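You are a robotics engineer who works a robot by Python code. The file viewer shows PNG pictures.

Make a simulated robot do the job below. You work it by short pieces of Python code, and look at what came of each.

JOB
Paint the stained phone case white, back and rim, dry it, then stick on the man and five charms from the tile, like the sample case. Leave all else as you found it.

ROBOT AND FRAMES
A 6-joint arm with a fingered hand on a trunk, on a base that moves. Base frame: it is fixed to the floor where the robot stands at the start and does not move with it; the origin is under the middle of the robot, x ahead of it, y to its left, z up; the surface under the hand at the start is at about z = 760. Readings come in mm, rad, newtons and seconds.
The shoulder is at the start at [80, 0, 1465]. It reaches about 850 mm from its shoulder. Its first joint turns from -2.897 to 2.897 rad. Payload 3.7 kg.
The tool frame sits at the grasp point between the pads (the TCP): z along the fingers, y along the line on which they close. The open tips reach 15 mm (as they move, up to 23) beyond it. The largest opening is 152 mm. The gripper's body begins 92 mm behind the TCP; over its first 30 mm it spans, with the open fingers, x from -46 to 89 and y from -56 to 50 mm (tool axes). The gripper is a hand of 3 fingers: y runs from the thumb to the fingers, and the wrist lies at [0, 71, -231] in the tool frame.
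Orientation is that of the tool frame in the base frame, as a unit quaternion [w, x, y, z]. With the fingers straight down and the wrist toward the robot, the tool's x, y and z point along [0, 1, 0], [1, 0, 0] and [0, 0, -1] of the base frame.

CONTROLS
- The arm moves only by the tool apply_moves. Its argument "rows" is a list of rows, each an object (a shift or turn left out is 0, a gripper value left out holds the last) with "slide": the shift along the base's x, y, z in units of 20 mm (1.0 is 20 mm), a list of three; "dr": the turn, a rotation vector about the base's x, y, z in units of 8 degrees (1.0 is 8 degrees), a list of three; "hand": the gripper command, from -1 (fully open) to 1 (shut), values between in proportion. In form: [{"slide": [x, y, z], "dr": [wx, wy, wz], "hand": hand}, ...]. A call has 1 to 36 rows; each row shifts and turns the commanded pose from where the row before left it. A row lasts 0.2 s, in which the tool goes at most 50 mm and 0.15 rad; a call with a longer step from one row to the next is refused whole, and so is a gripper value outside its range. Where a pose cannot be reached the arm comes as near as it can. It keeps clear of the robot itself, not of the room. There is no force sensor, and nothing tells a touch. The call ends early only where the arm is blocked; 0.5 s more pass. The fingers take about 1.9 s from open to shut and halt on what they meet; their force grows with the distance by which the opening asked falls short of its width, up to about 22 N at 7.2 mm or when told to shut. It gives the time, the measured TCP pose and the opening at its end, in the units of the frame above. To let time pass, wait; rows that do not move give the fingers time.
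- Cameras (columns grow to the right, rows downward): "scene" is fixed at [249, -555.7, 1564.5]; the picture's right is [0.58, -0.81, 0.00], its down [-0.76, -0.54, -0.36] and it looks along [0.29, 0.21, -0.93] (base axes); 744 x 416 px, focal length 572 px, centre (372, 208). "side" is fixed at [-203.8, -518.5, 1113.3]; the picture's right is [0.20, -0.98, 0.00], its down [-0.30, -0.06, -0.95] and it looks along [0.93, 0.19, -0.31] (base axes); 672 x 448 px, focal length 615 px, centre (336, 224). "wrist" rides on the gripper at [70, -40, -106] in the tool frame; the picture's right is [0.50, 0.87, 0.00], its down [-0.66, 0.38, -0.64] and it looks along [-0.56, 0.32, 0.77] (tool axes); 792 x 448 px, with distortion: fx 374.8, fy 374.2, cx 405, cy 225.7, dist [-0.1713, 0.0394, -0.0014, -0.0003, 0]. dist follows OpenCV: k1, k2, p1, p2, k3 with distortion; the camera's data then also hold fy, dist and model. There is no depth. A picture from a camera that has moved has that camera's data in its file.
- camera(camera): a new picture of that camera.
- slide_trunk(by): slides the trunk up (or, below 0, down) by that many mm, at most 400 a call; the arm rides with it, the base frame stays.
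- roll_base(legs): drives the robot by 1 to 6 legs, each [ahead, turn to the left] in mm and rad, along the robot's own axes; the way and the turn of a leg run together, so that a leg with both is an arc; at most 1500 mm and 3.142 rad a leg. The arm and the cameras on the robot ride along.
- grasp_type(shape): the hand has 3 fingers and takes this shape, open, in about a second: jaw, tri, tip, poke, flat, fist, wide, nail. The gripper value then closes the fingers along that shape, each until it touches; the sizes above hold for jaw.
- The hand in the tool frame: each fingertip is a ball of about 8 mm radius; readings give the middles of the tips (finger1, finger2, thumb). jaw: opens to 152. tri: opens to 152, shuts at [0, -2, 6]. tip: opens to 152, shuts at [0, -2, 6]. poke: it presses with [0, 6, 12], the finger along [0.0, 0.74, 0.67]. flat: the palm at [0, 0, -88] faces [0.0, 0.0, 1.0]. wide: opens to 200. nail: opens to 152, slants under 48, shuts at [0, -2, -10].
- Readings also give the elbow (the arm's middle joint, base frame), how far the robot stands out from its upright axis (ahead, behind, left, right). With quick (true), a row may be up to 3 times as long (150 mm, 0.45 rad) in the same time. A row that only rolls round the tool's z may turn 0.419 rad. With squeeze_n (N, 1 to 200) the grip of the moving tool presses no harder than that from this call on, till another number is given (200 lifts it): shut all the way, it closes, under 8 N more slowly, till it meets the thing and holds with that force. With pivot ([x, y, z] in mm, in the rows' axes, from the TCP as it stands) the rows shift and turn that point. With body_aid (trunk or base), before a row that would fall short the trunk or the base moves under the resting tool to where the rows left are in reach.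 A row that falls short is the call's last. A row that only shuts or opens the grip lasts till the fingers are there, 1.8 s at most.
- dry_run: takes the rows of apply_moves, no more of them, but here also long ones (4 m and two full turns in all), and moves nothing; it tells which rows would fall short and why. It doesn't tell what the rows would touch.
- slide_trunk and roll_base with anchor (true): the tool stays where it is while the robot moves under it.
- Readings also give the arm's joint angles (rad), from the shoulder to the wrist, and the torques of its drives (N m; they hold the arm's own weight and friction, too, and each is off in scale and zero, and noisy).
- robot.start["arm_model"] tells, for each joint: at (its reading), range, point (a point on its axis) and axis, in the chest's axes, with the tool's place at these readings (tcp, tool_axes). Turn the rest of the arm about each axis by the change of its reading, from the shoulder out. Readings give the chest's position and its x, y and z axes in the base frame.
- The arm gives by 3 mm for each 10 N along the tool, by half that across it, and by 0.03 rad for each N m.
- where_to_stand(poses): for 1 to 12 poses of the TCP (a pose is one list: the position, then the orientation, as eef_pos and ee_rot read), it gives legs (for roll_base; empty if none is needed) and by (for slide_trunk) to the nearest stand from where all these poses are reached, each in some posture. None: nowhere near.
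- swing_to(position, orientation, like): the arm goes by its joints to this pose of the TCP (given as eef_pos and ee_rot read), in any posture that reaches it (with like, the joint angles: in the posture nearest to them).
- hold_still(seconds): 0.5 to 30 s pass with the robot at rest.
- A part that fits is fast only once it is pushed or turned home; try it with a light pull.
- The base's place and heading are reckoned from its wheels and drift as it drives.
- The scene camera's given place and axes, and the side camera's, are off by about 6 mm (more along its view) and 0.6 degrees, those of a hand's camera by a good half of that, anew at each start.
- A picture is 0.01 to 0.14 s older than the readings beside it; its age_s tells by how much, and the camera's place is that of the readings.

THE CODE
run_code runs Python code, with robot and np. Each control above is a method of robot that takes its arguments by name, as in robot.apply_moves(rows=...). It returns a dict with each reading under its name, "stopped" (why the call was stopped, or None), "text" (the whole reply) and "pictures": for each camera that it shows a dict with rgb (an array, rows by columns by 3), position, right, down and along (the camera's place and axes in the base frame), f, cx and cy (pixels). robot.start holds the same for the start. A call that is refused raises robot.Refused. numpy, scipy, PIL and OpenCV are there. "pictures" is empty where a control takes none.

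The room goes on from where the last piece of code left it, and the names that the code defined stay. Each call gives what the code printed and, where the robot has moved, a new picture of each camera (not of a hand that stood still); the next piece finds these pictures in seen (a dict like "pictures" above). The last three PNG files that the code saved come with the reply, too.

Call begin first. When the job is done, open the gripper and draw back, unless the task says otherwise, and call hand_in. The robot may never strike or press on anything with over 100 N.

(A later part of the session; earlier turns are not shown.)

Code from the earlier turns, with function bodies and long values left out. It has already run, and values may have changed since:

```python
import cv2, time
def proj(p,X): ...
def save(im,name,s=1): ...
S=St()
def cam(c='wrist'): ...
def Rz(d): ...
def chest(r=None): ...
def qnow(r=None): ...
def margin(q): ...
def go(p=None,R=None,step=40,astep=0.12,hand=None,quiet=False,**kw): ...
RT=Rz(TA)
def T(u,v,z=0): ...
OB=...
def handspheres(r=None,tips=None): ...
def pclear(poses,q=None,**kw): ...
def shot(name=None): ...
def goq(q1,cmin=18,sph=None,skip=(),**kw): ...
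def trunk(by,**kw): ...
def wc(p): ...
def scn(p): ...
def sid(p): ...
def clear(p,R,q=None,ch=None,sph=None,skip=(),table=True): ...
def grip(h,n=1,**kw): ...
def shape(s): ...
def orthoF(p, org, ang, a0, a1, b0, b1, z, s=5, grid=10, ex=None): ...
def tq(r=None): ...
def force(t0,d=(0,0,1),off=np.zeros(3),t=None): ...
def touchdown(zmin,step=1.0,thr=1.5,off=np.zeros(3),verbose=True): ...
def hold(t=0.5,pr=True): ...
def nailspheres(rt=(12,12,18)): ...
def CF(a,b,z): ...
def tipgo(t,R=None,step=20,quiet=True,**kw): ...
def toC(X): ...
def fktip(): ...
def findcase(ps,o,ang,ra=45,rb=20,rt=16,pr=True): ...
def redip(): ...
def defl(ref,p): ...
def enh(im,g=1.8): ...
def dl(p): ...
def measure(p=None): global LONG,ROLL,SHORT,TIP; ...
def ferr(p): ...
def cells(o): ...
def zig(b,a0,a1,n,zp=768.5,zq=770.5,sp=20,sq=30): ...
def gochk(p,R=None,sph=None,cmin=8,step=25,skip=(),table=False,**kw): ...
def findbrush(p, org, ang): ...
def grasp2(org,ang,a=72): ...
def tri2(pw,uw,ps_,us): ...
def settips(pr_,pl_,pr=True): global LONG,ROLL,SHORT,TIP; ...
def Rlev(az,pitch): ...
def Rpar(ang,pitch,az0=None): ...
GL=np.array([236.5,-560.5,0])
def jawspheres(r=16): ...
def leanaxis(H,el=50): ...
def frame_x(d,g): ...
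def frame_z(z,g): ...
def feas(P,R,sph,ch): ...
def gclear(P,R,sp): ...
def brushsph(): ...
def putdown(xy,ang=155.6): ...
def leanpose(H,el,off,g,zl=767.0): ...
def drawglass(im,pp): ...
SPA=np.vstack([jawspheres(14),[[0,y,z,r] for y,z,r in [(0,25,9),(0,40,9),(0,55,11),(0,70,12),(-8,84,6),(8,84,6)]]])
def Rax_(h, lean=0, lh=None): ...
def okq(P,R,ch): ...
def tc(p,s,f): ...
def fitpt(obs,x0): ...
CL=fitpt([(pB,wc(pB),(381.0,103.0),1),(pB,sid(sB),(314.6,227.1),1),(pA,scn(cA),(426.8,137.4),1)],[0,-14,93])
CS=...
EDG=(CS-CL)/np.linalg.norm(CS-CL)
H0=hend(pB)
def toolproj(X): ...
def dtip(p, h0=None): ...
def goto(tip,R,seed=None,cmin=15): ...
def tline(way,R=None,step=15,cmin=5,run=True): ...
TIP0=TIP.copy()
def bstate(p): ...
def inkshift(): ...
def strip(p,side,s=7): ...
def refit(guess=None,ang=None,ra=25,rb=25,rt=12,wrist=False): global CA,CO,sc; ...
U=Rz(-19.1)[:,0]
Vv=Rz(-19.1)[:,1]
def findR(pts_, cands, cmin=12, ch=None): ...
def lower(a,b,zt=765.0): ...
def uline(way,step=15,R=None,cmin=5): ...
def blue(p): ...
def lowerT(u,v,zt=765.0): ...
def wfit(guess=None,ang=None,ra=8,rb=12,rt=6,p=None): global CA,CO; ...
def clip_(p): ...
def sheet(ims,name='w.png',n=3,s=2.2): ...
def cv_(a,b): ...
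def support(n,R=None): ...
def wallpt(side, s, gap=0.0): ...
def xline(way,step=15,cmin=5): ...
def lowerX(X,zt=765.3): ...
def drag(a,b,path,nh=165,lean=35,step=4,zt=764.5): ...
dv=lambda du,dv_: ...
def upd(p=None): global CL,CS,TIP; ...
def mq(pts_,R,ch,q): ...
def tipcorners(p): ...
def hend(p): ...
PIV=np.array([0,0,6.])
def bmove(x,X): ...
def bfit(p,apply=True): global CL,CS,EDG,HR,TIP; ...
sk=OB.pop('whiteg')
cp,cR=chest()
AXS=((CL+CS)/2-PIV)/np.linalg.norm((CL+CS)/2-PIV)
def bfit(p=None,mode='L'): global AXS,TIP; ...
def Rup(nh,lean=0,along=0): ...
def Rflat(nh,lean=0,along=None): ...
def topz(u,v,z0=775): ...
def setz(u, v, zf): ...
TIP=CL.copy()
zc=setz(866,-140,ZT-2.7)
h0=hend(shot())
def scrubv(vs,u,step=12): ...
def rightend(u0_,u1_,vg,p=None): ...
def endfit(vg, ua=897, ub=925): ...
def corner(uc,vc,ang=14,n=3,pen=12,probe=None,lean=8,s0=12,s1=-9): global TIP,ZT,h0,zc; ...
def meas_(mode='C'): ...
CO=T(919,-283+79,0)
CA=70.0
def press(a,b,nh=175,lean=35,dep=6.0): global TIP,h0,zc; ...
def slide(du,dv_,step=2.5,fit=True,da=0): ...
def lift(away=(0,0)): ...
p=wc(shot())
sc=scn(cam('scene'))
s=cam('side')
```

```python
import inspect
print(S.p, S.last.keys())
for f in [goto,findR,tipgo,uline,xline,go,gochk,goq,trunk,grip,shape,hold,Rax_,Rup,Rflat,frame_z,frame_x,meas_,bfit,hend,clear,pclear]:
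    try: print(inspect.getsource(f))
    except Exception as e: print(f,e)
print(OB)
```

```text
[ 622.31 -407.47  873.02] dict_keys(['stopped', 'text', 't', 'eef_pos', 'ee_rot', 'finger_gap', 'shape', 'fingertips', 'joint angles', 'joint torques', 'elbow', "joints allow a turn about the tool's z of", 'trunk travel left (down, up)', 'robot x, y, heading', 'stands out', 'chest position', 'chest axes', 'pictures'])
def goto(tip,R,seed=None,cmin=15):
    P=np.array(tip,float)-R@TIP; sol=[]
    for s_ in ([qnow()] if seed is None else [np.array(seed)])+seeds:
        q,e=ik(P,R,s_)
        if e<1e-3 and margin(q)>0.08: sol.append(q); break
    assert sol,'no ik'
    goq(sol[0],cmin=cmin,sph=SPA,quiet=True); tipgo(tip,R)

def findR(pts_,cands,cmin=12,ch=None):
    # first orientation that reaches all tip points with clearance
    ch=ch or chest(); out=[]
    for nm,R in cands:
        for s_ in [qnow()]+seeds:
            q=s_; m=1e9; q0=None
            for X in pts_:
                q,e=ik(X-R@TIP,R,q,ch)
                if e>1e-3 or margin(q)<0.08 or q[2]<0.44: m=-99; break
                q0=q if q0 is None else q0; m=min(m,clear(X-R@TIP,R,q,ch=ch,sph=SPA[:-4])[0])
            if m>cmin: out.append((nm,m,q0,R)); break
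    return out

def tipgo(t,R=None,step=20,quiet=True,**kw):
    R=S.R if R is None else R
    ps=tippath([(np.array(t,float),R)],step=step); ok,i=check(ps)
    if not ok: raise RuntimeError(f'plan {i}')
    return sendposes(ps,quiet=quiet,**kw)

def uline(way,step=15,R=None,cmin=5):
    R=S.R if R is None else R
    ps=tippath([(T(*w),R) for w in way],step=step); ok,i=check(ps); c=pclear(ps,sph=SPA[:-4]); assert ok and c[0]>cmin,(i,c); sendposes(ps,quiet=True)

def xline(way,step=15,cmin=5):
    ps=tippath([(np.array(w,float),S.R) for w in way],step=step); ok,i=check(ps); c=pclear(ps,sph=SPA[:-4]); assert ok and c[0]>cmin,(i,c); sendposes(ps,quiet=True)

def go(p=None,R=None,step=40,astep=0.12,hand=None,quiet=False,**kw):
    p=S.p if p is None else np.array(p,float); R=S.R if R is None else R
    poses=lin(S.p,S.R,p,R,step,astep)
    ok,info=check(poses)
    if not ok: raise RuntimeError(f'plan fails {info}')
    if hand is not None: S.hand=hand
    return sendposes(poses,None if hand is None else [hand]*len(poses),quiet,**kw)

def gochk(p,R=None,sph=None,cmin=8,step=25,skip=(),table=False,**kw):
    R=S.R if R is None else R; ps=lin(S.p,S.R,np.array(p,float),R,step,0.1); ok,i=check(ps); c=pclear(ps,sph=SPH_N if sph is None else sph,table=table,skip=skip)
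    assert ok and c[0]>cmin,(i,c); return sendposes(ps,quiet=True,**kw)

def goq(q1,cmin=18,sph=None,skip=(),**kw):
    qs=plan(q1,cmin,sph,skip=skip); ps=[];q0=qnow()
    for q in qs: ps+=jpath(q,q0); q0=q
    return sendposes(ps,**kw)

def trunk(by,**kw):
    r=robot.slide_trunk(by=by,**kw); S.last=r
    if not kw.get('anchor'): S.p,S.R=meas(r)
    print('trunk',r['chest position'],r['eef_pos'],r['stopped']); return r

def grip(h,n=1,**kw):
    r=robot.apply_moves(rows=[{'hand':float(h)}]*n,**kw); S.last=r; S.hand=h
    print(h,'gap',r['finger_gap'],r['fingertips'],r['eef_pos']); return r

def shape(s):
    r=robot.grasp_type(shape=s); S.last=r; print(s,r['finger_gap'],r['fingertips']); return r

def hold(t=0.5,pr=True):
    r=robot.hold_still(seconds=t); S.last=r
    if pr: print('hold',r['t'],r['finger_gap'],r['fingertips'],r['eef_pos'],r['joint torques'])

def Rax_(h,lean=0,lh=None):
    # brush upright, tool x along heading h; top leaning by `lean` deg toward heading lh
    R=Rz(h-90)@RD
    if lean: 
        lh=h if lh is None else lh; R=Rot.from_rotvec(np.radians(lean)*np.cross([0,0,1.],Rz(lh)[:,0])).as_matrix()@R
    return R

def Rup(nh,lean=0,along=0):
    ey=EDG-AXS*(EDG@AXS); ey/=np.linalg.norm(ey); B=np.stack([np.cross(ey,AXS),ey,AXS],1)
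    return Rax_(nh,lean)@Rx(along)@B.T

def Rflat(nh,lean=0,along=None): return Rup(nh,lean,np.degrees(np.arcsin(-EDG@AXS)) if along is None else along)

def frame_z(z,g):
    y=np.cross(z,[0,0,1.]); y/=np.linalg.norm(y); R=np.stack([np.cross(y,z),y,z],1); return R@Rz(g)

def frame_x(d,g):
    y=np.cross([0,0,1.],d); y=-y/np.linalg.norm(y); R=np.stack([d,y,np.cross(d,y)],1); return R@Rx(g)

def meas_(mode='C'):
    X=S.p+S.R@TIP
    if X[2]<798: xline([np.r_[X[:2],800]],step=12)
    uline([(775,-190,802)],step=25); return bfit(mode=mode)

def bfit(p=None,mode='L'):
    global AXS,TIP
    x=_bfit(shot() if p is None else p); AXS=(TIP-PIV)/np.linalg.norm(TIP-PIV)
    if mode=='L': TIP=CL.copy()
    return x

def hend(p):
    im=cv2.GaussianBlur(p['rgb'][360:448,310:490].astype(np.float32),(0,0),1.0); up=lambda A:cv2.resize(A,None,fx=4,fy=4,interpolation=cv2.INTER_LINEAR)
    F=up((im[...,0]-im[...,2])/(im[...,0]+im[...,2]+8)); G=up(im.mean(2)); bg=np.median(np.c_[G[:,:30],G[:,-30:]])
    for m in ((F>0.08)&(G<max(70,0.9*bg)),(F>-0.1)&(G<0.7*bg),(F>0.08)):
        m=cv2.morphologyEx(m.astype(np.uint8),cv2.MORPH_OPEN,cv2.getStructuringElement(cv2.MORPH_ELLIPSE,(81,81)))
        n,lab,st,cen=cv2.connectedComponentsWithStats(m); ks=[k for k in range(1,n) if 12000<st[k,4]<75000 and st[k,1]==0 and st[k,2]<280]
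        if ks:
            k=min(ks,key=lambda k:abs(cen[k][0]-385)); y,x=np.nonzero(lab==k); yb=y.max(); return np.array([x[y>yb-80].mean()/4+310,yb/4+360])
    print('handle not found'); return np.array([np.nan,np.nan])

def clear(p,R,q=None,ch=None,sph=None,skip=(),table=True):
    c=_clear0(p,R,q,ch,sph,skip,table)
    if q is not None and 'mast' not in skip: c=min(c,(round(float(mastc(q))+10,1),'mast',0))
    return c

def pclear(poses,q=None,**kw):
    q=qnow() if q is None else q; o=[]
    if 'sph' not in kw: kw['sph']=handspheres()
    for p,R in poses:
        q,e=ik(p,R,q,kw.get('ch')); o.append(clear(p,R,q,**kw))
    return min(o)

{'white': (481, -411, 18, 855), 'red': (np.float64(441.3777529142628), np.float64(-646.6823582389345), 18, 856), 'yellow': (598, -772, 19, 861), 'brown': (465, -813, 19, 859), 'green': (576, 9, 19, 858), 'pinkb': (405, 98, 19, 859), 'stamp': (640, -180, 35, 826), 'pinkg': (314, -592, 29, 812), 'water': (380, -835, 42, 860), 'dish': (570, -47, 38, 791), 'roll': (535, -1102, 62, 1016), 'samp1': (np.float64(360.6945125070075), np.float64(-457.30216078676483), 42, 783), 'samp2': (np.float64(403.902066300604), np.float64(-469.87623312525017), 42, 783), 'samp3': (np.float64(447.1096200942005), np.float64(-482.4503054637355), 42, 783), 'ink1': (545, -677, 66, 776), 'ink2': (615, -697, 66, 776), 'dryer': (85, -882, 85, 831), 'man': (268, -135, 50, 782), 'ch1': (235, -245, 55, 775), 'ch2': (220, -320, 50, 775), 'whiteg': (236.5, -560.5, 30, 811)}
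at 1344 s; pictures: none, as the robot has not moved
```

```python
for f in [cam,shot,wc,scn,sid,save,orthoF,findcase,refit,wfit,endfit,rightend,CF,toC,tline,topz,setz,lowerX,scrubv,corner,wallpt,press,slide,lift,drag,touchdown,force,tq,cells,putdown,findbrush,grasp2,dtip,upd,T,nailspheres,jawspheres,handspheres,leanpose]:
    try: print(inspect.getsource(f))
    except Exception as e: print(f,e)
scn(); sid(); wc()
```

```text
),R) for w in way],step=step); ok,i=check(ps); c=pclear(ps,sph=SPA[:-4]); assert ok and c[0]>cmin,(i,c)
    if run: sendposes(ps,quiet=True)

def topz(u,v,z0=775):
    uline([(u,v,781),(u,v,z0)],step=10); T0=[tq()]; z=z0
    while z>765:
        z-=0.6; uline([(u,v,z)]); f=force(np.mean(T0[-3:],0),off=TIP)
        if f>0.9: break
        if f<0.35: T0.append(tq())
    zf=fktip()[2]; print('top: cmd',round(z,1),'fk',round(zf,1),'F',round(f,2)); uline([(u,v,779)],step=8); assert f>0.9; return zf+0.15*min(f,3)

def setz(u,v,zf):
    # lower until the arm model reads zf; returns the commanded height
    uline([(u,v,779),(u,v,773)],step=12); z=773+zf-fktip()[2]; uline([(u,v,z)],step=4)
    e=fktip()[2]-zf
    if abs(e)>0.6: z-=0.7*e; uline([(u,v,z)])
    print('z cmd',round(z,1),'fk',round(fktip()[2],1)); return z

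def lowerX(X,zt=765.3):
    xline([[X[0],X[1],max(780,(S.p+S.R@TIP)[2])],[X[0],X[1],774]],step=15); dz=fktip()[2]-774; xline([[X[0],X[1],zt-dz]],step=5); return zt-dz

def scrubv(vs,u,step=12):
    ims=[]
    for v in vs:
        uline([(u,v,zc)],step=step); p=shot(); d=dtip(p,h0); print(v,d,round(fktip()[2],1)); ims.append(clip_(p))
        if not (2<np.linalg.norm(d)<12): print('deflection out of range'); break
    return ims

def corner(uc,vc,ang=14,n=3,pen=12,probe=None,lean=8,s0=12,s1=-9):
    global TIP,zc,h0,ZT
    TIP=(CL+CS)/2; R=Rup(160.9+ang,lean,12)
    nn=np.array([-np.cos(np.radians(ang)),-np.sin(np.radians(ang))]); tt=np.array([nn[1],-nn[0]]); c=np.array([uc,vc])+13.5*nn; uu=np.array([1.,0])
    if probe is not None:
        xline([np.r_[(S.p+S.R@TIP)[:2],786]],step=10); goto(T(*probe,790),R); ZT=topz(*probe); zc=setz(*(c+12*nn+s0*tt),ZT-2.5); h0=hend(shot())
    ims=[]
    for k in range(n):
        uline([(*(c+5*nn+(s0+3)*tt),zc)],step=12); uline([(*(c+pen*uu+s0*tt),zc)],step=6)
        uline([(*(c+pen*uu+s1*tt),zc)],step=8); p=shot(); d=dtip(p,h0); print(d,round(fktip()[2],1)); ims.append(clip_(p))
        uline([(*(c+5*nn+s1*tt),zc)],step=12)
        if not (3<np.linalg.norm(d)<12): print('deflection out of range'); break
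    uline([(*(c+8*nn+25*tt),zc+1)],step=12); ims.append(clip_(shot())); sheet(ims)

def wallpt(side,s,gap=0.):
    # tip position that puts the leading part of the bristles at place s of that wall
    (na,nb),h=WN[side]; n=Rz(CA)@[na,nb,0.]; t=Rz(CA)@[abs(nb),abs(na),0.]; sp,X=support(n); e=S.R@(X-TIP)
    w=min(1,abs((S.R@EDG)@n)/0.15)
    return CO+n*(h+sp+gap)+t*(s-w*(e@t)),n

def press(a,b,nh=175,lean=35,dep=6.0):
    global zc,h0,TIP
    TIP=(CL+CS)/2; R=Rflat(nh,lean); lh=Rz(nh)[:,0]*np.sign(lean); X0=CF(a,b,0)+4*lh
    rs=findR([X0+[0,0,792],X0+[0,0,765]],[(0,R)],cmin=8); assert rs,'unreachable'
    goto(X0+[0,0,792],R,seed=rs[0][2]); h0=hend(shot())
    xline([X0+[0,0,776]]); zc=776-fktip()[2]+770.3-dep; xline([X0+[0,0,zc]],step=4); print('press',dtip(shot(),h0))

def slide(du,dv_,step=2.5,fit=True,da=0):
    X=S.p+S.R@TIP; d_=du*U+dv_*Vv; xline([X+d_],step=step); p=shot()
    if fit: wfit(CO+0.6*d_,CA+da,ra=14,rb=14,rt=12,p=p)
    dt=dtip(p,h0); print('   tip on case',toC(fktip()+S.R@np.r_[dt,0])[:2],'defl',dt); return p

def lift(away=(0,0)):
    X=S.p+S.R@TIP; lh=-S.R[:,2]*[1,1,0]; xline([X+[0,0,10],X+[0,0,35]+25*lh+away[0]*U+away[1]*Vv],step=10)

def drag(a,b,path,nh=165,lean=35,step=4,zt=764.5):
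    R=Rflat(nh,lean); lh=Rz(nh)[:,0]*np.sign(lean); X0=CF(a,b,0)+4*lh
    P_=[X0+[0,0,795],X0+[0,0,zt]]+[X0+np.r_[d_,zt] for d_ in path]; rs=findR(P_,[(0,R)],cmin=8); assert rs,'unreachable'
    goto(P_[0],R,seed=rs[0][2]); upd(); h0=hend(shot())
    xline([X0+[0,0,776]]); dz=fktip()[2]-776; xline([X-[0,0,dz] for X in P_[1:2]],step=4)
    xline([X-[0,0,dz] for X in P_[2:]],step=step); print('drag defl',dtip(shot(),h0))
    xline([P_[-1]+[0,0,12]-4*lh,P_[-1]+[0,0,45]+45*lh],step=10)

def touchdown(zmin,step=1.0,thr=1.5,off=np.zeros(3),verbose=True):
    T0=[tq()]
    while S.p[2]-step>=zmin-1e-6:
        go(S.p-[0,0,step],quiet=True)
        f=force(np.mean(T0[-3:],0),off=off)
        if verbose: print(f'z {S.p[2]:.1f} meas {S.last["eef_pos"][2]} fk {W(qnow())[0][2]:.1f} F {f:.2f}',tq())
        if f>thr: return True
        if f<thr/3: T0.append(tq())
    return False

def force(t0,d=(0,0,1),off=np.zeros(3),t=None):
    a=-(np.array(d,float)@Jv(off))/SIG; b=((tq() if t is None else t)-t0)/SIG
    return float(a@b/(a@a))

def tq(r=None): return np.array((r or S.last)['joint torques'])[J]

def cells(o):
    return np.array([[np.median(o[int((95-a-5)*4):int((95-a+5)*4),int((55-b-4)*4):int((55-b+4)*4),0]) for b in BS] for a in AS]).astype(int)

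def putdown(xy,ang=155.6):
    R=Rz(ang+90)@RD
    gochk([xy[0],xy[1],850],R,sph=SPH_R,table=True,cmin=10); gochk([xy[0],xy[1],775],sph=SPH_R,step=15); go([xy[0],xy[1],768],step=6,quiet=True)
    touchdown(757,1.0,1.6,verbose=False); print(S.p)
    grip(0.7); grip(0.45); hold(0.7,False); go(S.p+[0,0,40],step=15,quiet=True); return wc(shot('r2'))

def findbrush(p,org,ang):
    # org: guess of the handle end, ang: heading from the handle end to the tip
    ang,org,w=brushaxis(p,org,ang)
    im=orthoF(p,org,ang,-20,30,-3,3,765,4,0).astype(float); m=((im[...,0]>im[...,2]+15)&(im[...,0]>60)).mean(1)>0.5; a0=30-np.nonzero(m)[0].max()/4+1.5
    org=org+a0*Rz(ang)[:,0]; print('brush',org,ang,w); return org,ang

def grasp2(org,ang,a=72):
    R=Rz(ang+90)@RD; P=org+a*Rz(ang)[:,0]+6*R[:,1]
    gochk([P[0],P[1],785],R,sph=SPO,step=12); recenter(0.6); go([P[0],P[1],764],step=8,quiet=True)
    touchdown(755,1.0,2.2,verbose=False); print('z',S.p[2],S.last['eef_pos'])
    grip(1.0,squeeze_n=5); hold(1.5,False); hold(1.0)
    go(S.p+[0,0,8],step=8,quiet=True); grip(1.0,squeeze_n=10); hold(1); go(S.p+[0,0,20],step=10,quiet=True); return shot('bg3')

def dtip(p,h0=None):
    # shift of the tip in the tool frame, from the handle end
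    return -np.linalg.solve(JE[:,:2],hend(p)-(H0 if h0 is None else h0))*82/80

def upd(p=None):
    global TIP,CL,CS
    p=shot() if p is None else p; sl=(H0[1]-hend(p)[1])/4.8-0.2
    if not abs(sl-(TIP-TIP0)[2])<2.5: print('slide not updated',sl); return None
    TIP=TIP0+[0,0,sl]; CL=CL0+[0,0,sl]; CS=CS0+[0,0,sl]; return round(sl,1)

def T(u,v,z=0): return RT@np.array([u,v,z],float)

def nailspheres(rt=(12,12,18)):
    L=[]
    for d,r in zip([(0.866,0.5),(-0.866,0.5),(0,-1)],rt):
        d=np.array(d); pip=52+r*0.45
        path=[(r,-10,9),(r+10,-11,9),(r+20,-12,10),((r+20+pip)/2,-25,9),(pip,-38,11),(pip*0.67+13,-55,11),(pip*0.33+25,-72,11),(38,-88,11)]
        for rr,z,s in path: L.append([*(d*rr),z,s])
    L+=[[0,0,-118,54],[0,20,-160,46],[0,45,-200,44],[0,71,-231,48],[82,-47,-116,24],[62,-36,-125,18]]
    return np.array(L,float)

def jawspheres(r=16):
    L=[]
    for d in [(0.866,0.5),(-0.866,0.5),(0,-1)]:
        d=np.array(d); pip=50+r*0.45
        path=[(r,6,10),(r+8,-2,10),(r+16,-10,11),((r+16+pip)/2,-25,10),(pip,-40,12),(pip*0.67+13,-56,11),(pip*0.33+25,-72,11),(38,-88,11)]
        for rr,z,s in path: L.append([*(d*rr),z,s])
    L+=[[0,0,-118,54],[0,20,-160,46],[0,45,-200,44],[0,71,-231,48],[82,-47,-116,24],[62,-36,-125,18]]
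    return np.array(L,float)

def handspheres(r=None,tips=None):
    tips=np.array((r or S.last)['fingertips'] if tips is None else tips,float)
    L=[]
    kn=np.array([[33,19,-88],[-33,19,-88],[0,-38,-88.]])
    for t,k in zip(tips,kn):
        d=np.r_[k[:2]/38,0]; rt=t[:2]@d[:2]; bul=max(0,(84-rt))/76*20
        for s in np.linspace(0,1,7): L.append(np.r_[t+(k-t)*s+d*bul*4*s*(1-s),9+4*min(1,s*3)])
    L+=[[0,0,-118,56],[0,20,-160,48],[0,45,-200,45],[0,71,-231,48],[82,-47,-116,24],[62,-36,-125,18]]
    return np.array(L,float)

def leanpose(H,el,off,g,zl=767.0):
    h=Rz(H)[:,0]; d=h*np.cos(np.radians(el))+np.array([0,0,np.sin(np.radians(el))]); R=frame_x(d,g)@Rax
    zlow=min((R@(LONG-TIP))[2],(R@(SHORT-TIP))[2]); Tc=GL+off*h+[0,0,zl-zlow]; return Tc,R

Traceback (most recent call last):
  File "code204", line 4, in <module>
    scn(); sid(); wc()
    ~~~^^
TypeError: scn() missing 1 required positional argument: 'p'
at 1344 s; pictures: none, as the robot has not moved
```

```python
sc=cam('scene'); sd=cam('side'); p=shot()
save(sc,'s.png',2); save(sd,'d.png',2); save(p,'w.png',1.5)
print(qnow(), chest(), CO@RT, CA, TIP, CL, CS)
```

```text
[-0.49  0.05  1.9  -1.06 -1.62 -1.24] (array([ 131.1, -296.1, 1313.2]), array([[ 0.94,  0.33, -0.  ],
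       [-0.33,  0.94, -0.  ],
       [ 0.  ,  0.  ,  1.  ]])) [ 907.34 -205.9     0.  ] 69.52561402084665 [ 1.99  0.81 89.38] [  2.07 -13.25  92.98] [ 1.91 14.86 85.78]
at 1344 s; pictures: s.png, d.png, w.png
```

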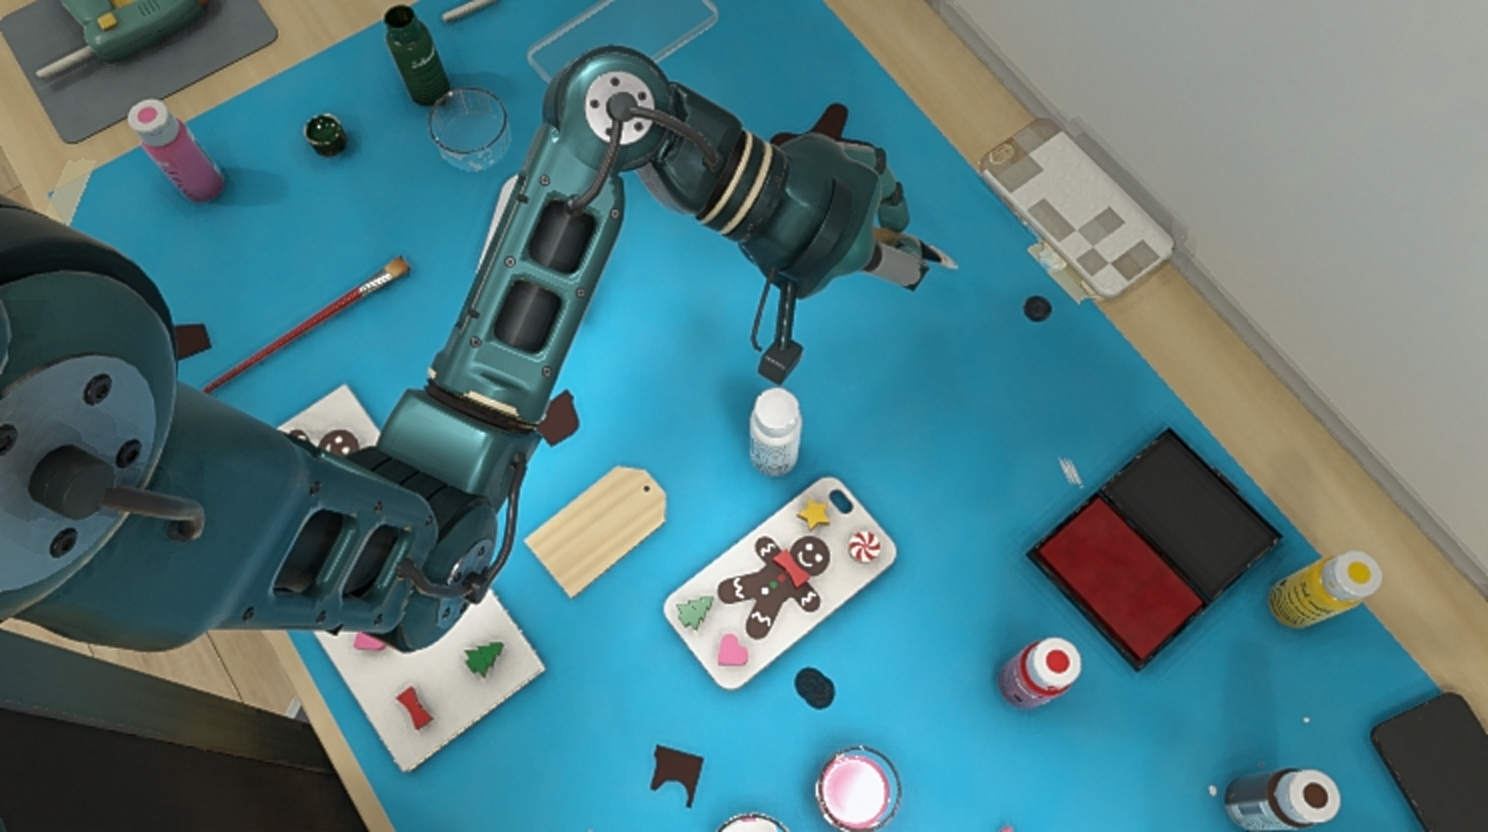

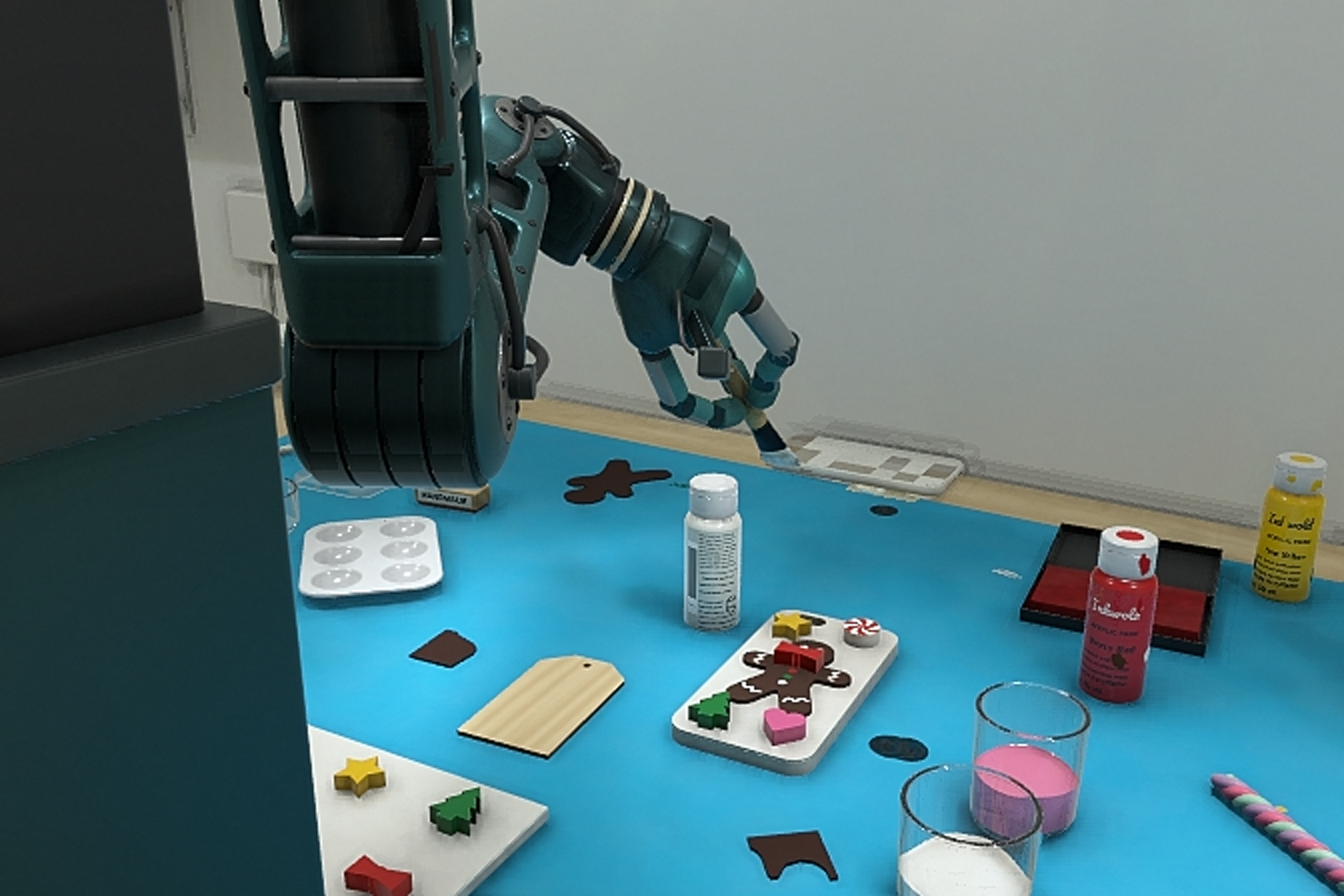

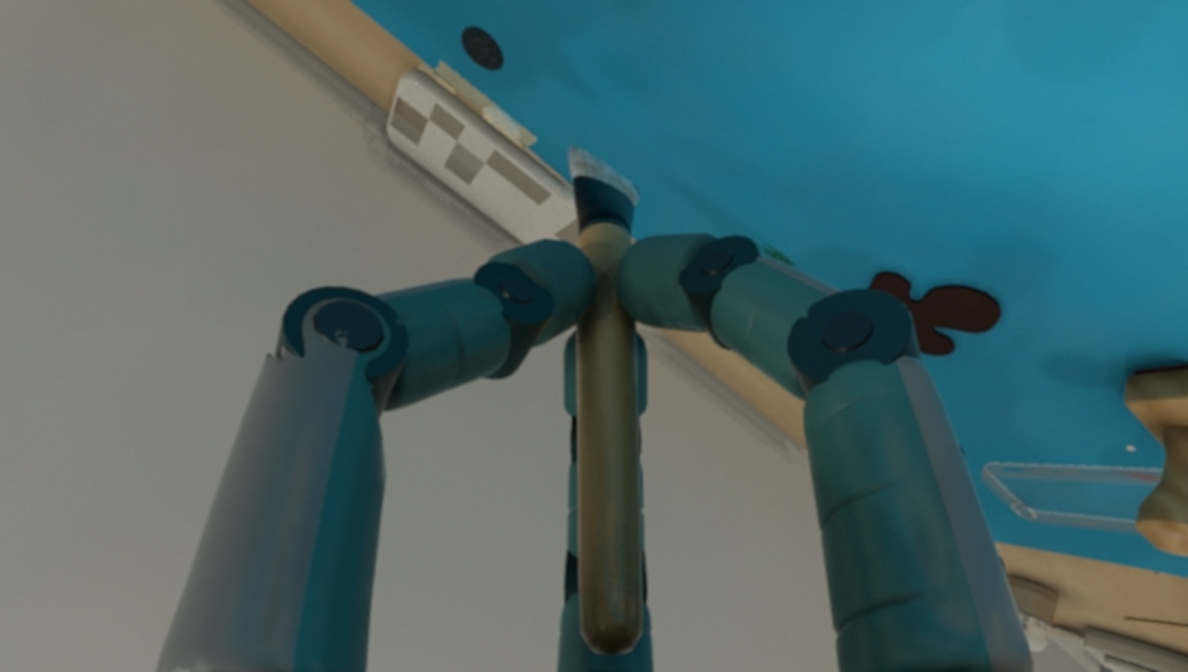

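```python
wfit(p=p)
o1=orthoF(scn(sc),T(0,-203,0),-19.1,840,975,-130,130,769.5,4); o2=orthoF(scn(sc),T(0,-203,0),-19.1,840,975,-130,130,759.5,4)
save(np.vstack([o1,o2]),'o.png')
o3=orthoF(wc(p),T(0,-203,0),-19.1,840,975,-130,130,769.5,4); o4=orthoF(wc(p),T(0,-203,0),-19.1,840,975,-130,130,759.5,4)
save(enh(np.vstack([o3,o4]),1.3),'o2.png')
for lean in (30,35,40):
    rs=findR([T(945,-185,792),T(945,-185,765),T(915,-185,765)],[(nh,Rflat(nh,lean)) for nh in range(150,200,5)],cmin=6); print(lean,[(r[0],r[1]) for r in rs])
```

```text
case uv [ 905.97 -205.15] 69.4
30 [(165, 15.7), (170, 20.7), (175, 21.4), (180, 21.8), (185, 22.0), (190, 22.0), (195, 21.8)]
35 [(160, 21.7), (165, 23.7), (170, 24.4), (175, 24.9), (180, 25.2), (185, 25.2), (190, 25.1), (195, 24.7)]
40 [(160, 26.1), (165, 27.0), (170, 27.7), (175, 28.2), (180, 28.4), (185, 28.3), (190, 28.0), (195, 27.5)]
at 1344 s; pictures: o.png, o2.png
```

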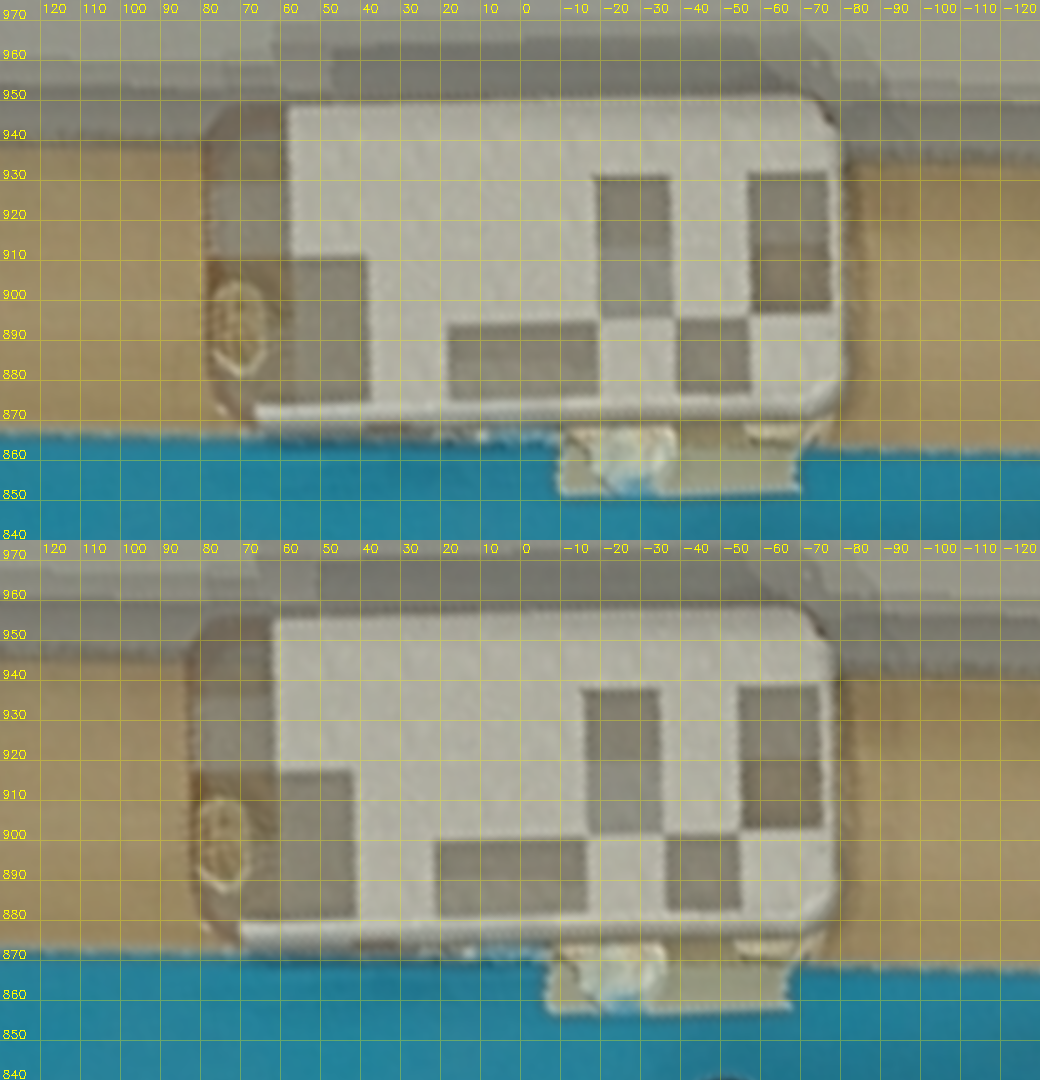

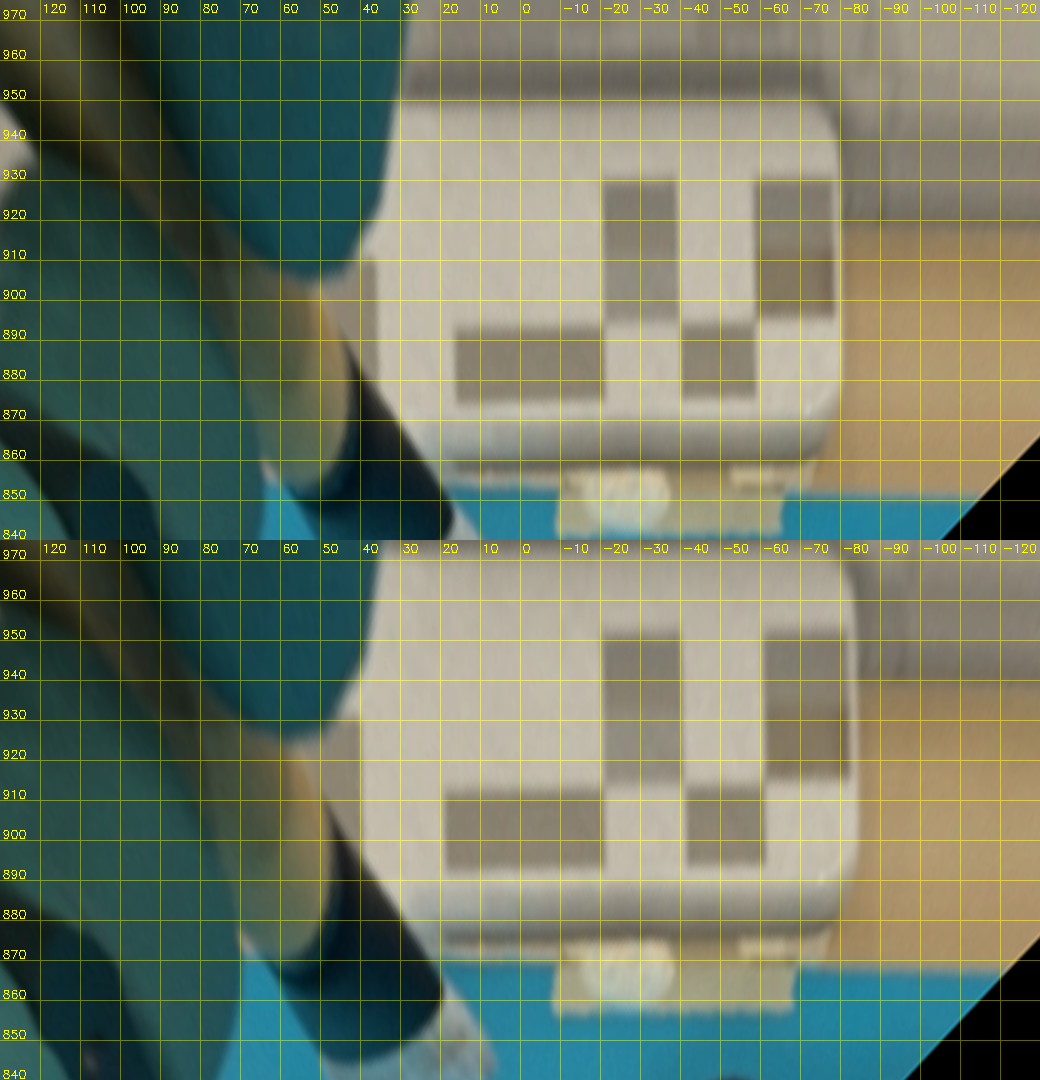

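```python
print(SPA, AXS, EDG, PIV, TIP0)
def parkpose(H,el,off,g,zl=767.5):
    h=Rz(H)[:,0]; d=h*np.cos(np.radians(el))+np.array([0,0,np.sin(np.radians(el))])
    ey=EDG-AXS*(EDG@AXS); ey/=np.linalg.norm(ey); B=np.stack([np.cross(ey,AXS),ey,AXS],1)
    R=frame_z(-d,g)@B.T; Tm=(CL+CS)/2
    zlow=min((R@(CL-Tm))[2],(R@(CS-Tm))[2]); return np.r_[GL[:2],0]+off*h+[0,0,zl-zlow],R,d
TIP=(CL+CS)/2
wg=OB.pop('whiteg')
cp,cR=chest()
for dz in (0,80,160):
    ch=(cp+[0,0,dz],cR)
    for H in range(-180,180,20):
        for g in (-175,5):
            X,R,d=parkpose(H,56,-13,g)
            rs=findR([X+[0,0,70],X,X+100*d],[(0,R)],cmin=3,ch=ch)
            if rs: print(dz,H,g,rs[0][1],rs[0][2])
OB['whiteg']=wg
```

```text
[[  12.12    7.      6.     10.  ]
 [  19.05   11.     -2.     10.  ]
 [  25.98   15.    -10.     11.  ]
 [  37.37   21.57  -25.     10.  ]
 [  48.76   28.15  -40.     12.  ]
 [  43.92   25.36  -56.     11.  ]
 [  37.74   21.79  -72.     11.  ]
 [  32.91   19.    -88.     11.  ]
 [ -12.12    7.      6.     10.  ]
 [ -19.05   11.     -2.     10.  ]
 [ -25.98   15.    -10.     11.  ]
 [ -37.37   21.57  -25.     10.  ]
 [ -48.76   28.15  -40.     12.  ]
 [ -43.92   25.36  -56.     11.  ]
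 [ -37.74   21.79  -72.     11.  ]
 [ -32.91   19.    -88.     11.  ]
 [   0.    -14.      6.     10.  ]
 [   0.    -22.     -2.     10.  ]
 [   0.    -30.    -10.     11.  ]
 [   0.    -43.15  -25.     10.  ]
 [   0.    -56.3   -40.     12.  ]
 [   0.    -50.72  -56.     11.  ]
 [   0.    -43.58  -72.     11.  ]
 [   0.    -38.    -88.     11.  ]
 [   0.      0.   -118.     54.  ]
 [   0.     20.   -160.     46.  ]
 [   0.     45.   -200.     44.  ]
 [   0.     71.   -231.     48.  ]
 [  82.    -47.   -116.     24.  ]
 [  62.    -36.   -125.     18.  ]
 [   0.      0.     25.      9.  ]
 [   0.      0.     40.      9.  ]
 [   0.      0.     55.     11.  ]
 [   0.      0.     70.     12.  ]
 [   0.     -8.     84.      6.  ]
 [   0.      8.     84.      6.  ]] [0.02 0.01 1.  ] [-0.01  0.97 -0.25] [0. 0. 6.] [-0.49  1.9  88.24]
80 -180 -175 35.1 [ 1.92 -0.23  2.14  0.8  -1.55  2.91]
80 -160 -175 43.5 [ 1.82 -0.06  1.98  0.87 -1.73  2.76]
80 -140 -175 43.5 [ 1.7   0.08  1.81  0.91 -1.88  2.6 ]
80 0 5 18.9 [ 0.37 -0.11  2.02 -0.92 -1.71 -2.64]
80 20 5 10.9 [ 0.28 -0.29  2.17 -0.85 -1.5  -2.77]
80 80 5 41.2 [ 1.45 -0.73  2.39  0.8  -1.19  1.27]
160 -180 -175 36.0 [ 1.92 -0.25  1.85  0.83 -1.33  2.68]
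160 -160 -175 43.5 [ 1.82 -0.08  1.69  0.86 -1.53  2.52]
160 -140 -175 43.5 [ 1.7   0.07  1.52  0.86 -1.69  2.36]
160 -120 -175 43.5 [ 1.56  0.2   1.35  0.83 -1.82  2.19]
160 -40 5 12.7 [ 0.62  0.17  1.38 -0.88 -1.84 -2.08]
160 -20 5 12.8 [ 0.49  0.04  1.56 -0.91 -1.7  -2.24]
160 0 5 18.9 [ 0.37 -0.12  1.73 -0.91 -1.52 -2.39]
160 20 5 11.9 [ 0.28 -0.29  1.87 -0.89 -1.3  -2.54]
160 80 5 41.2 [ 1.45 -0.68  2.07  0.91 -1.01  1.04]
160 160 -175 10.7 [ 1.96 -0.43  1.97  0.76 -1.07  2.87]
at 1344 s; pictures: none, as the robot has not moved
```

```python
uline([(760,-200,860)],step=25)
trunk(100)
wg=OB.pop('whiteg')
X,Rp,dp=parkpose(0,56,-13,5)
rs=findR([np.r_[GL[:2],850],X+[0,0,70],X,X+110*dp],[(0,Rp)],cmin=3); print(rs)
OB['whiteg']=wg
goto(np.r_[GL[:2],850],Rp,seed=rs[0][2])
p=shot('pk0'); print(hend(p),HR,H0,S.last['finger_gap'])
w_=wc(p); 
def drawcirc(p,c,r,z,col=(255,0,0),im=None,s=2):
    im=cv2.resize(p['rgb'],None,fx=s,fy=s,interpolation=cv2.INTER_CUBIC) if im is None else im
    th=np.linspace(0,2*np.pi,40); uv=proj(p,np.c_[c[0]+r*np.cos(th),c[1]+r*np.sin(th),np.full(40,z)])
    for x in uv: cv2.circle(im,(int((x[0]+.5)*s),int((x[1]+.5)*s)),1,col,-1)
    return im
save(drawcirc(w_,GL,28,810),'w.png'); save(drawcirc(sid(cam('side')),GL,28,810),'d.png')
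```

```text
trunk [131.6, -295.5, 1412.1] [604.9, -414.0, 1026.7] None
[(0, 18.9, array([ 0.34, -0.08,  1.96, -0.93, -1.71, -2.59]), array([[-0.84,  0.07, -0.54],
       [ 0.09,  1.  , -0.01],
       [ 0.54, -0.06, -0.84]]))]
[405.78 435.25] [398.97 437.  ] [406.32 438.5 ] 12.0
at 1350 s; pictures: scene, wrist, side, w.png, d.png
```

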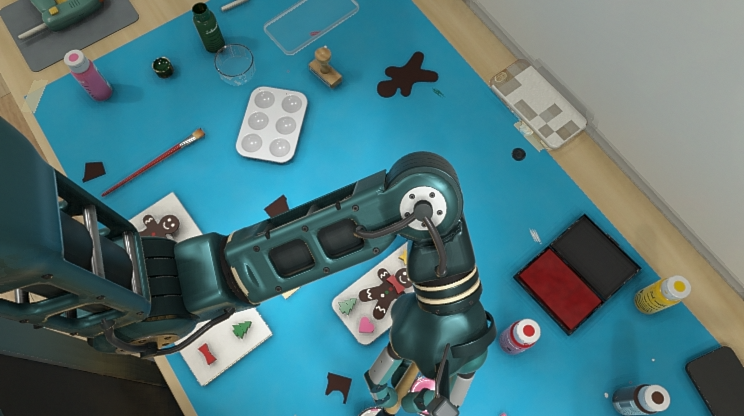

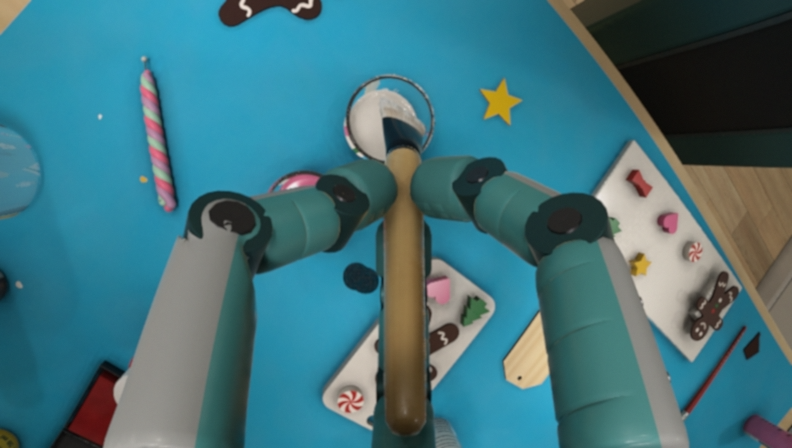

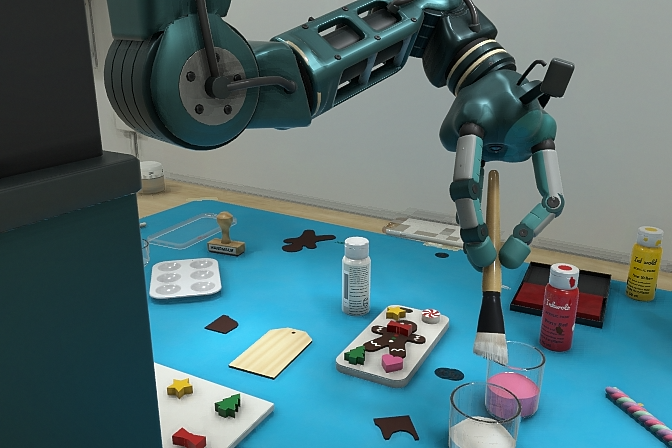

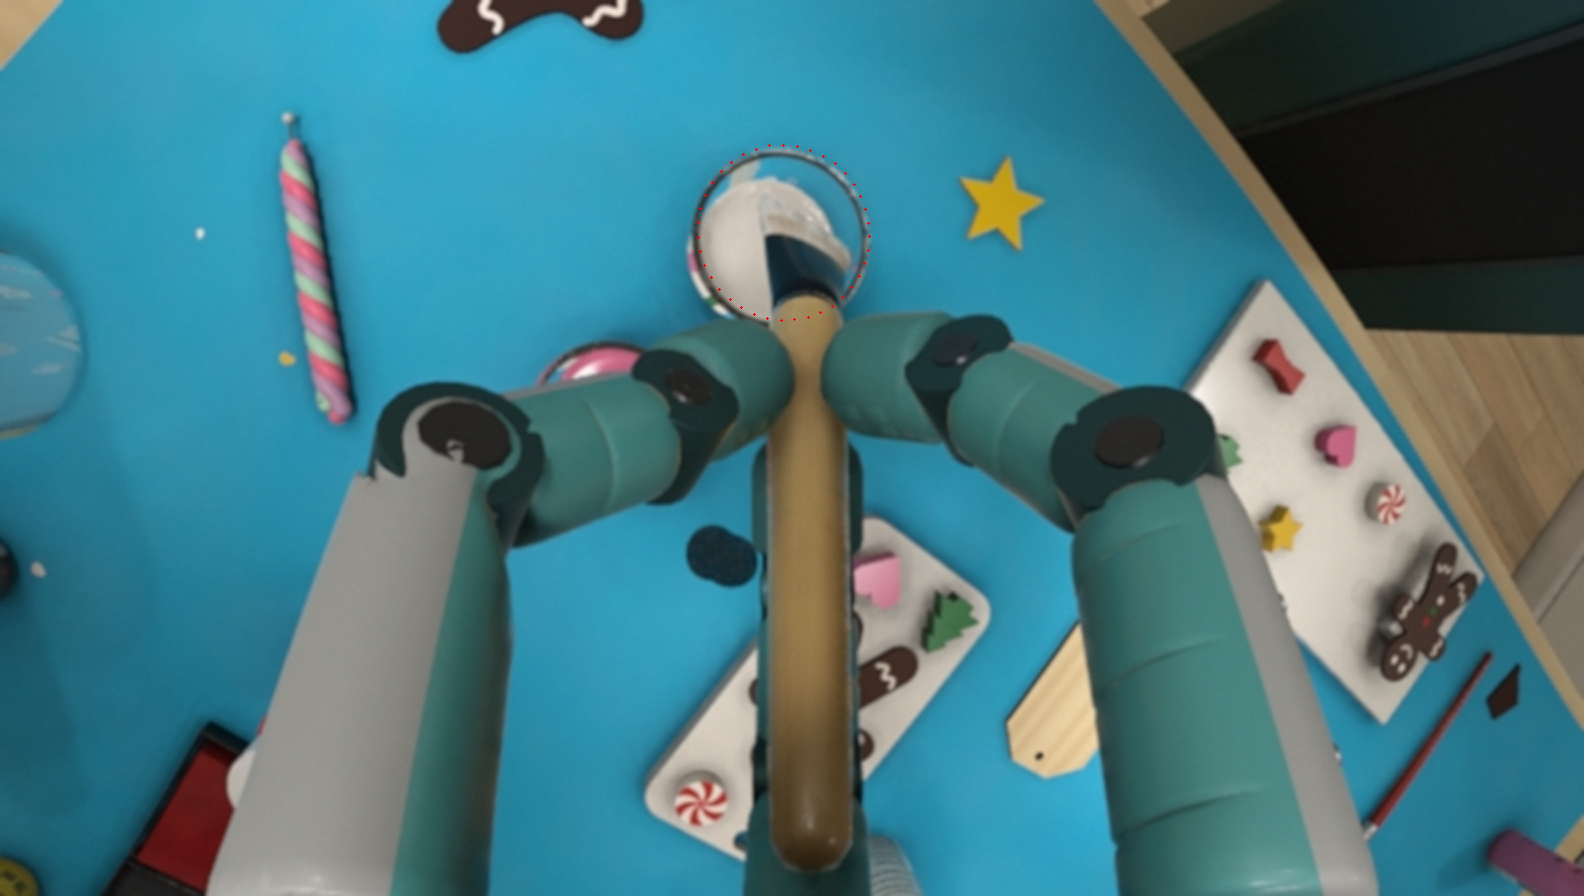

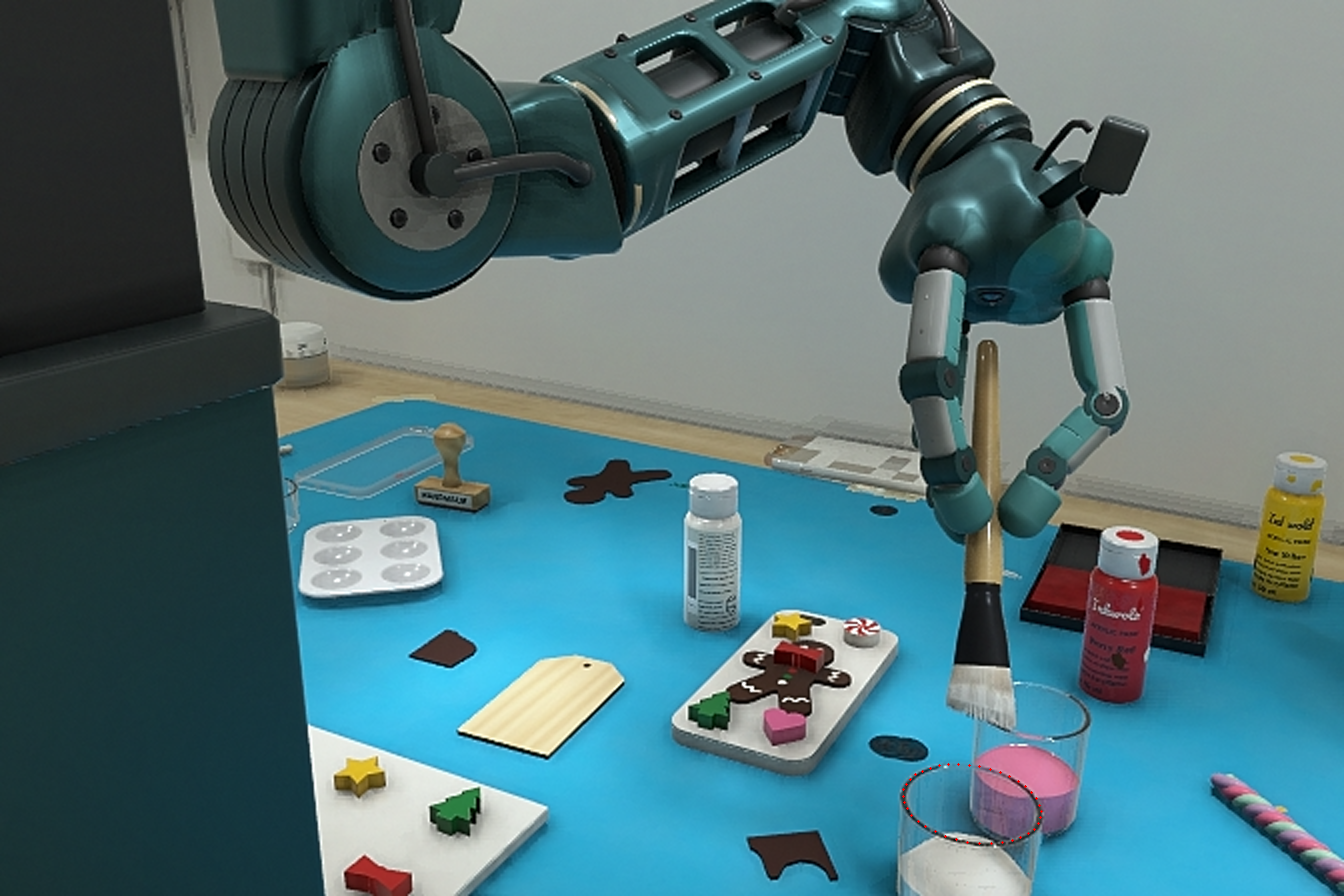

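```python
print(upd(p)); AXS=(TIP-PIV)/np.linalg.norm(TIP-PIV); EDG=(CS-CL)/np.linalg.norm(CS-CL); TIP=(CL+CS)/2
X,Rp,dp=parkpose(0,56,-13,5,zl=768.5); print(X)
wg=OB.pop('whiteg')
tipgo(np.r_[GL[:2],830],Rp)
xline([np.r_[GL[:2]+[-2,0],812],np.r_[X[:2],792],np.r_[X[:2],778]],step=8)
print(fktip(),S.p+S.R@TIP); h0=hend(shot())
dz=fktip()[2]-778
xline([X-[0,0,dz]],step=4); p=shot('pk1'); print(fktip(),dtip(p,h0),hend(p))
save(p['rgb'][40:260,280:520],'w.png',4); save(cam('side')['rgb'][250:448,400:600],'d.png',4)
```

```text
0.5
[ 223.5 -560.5  770.6]
[ 223.43 -558.75  779.8 ] [ 223.5 -560.5  778. ]
[ 225.85 -559.99  770.7 ] [-0.05 -0.09] [404.23 435.25]
at 1354 s; pictures: scene, wrist, side, w.png, d.png
```

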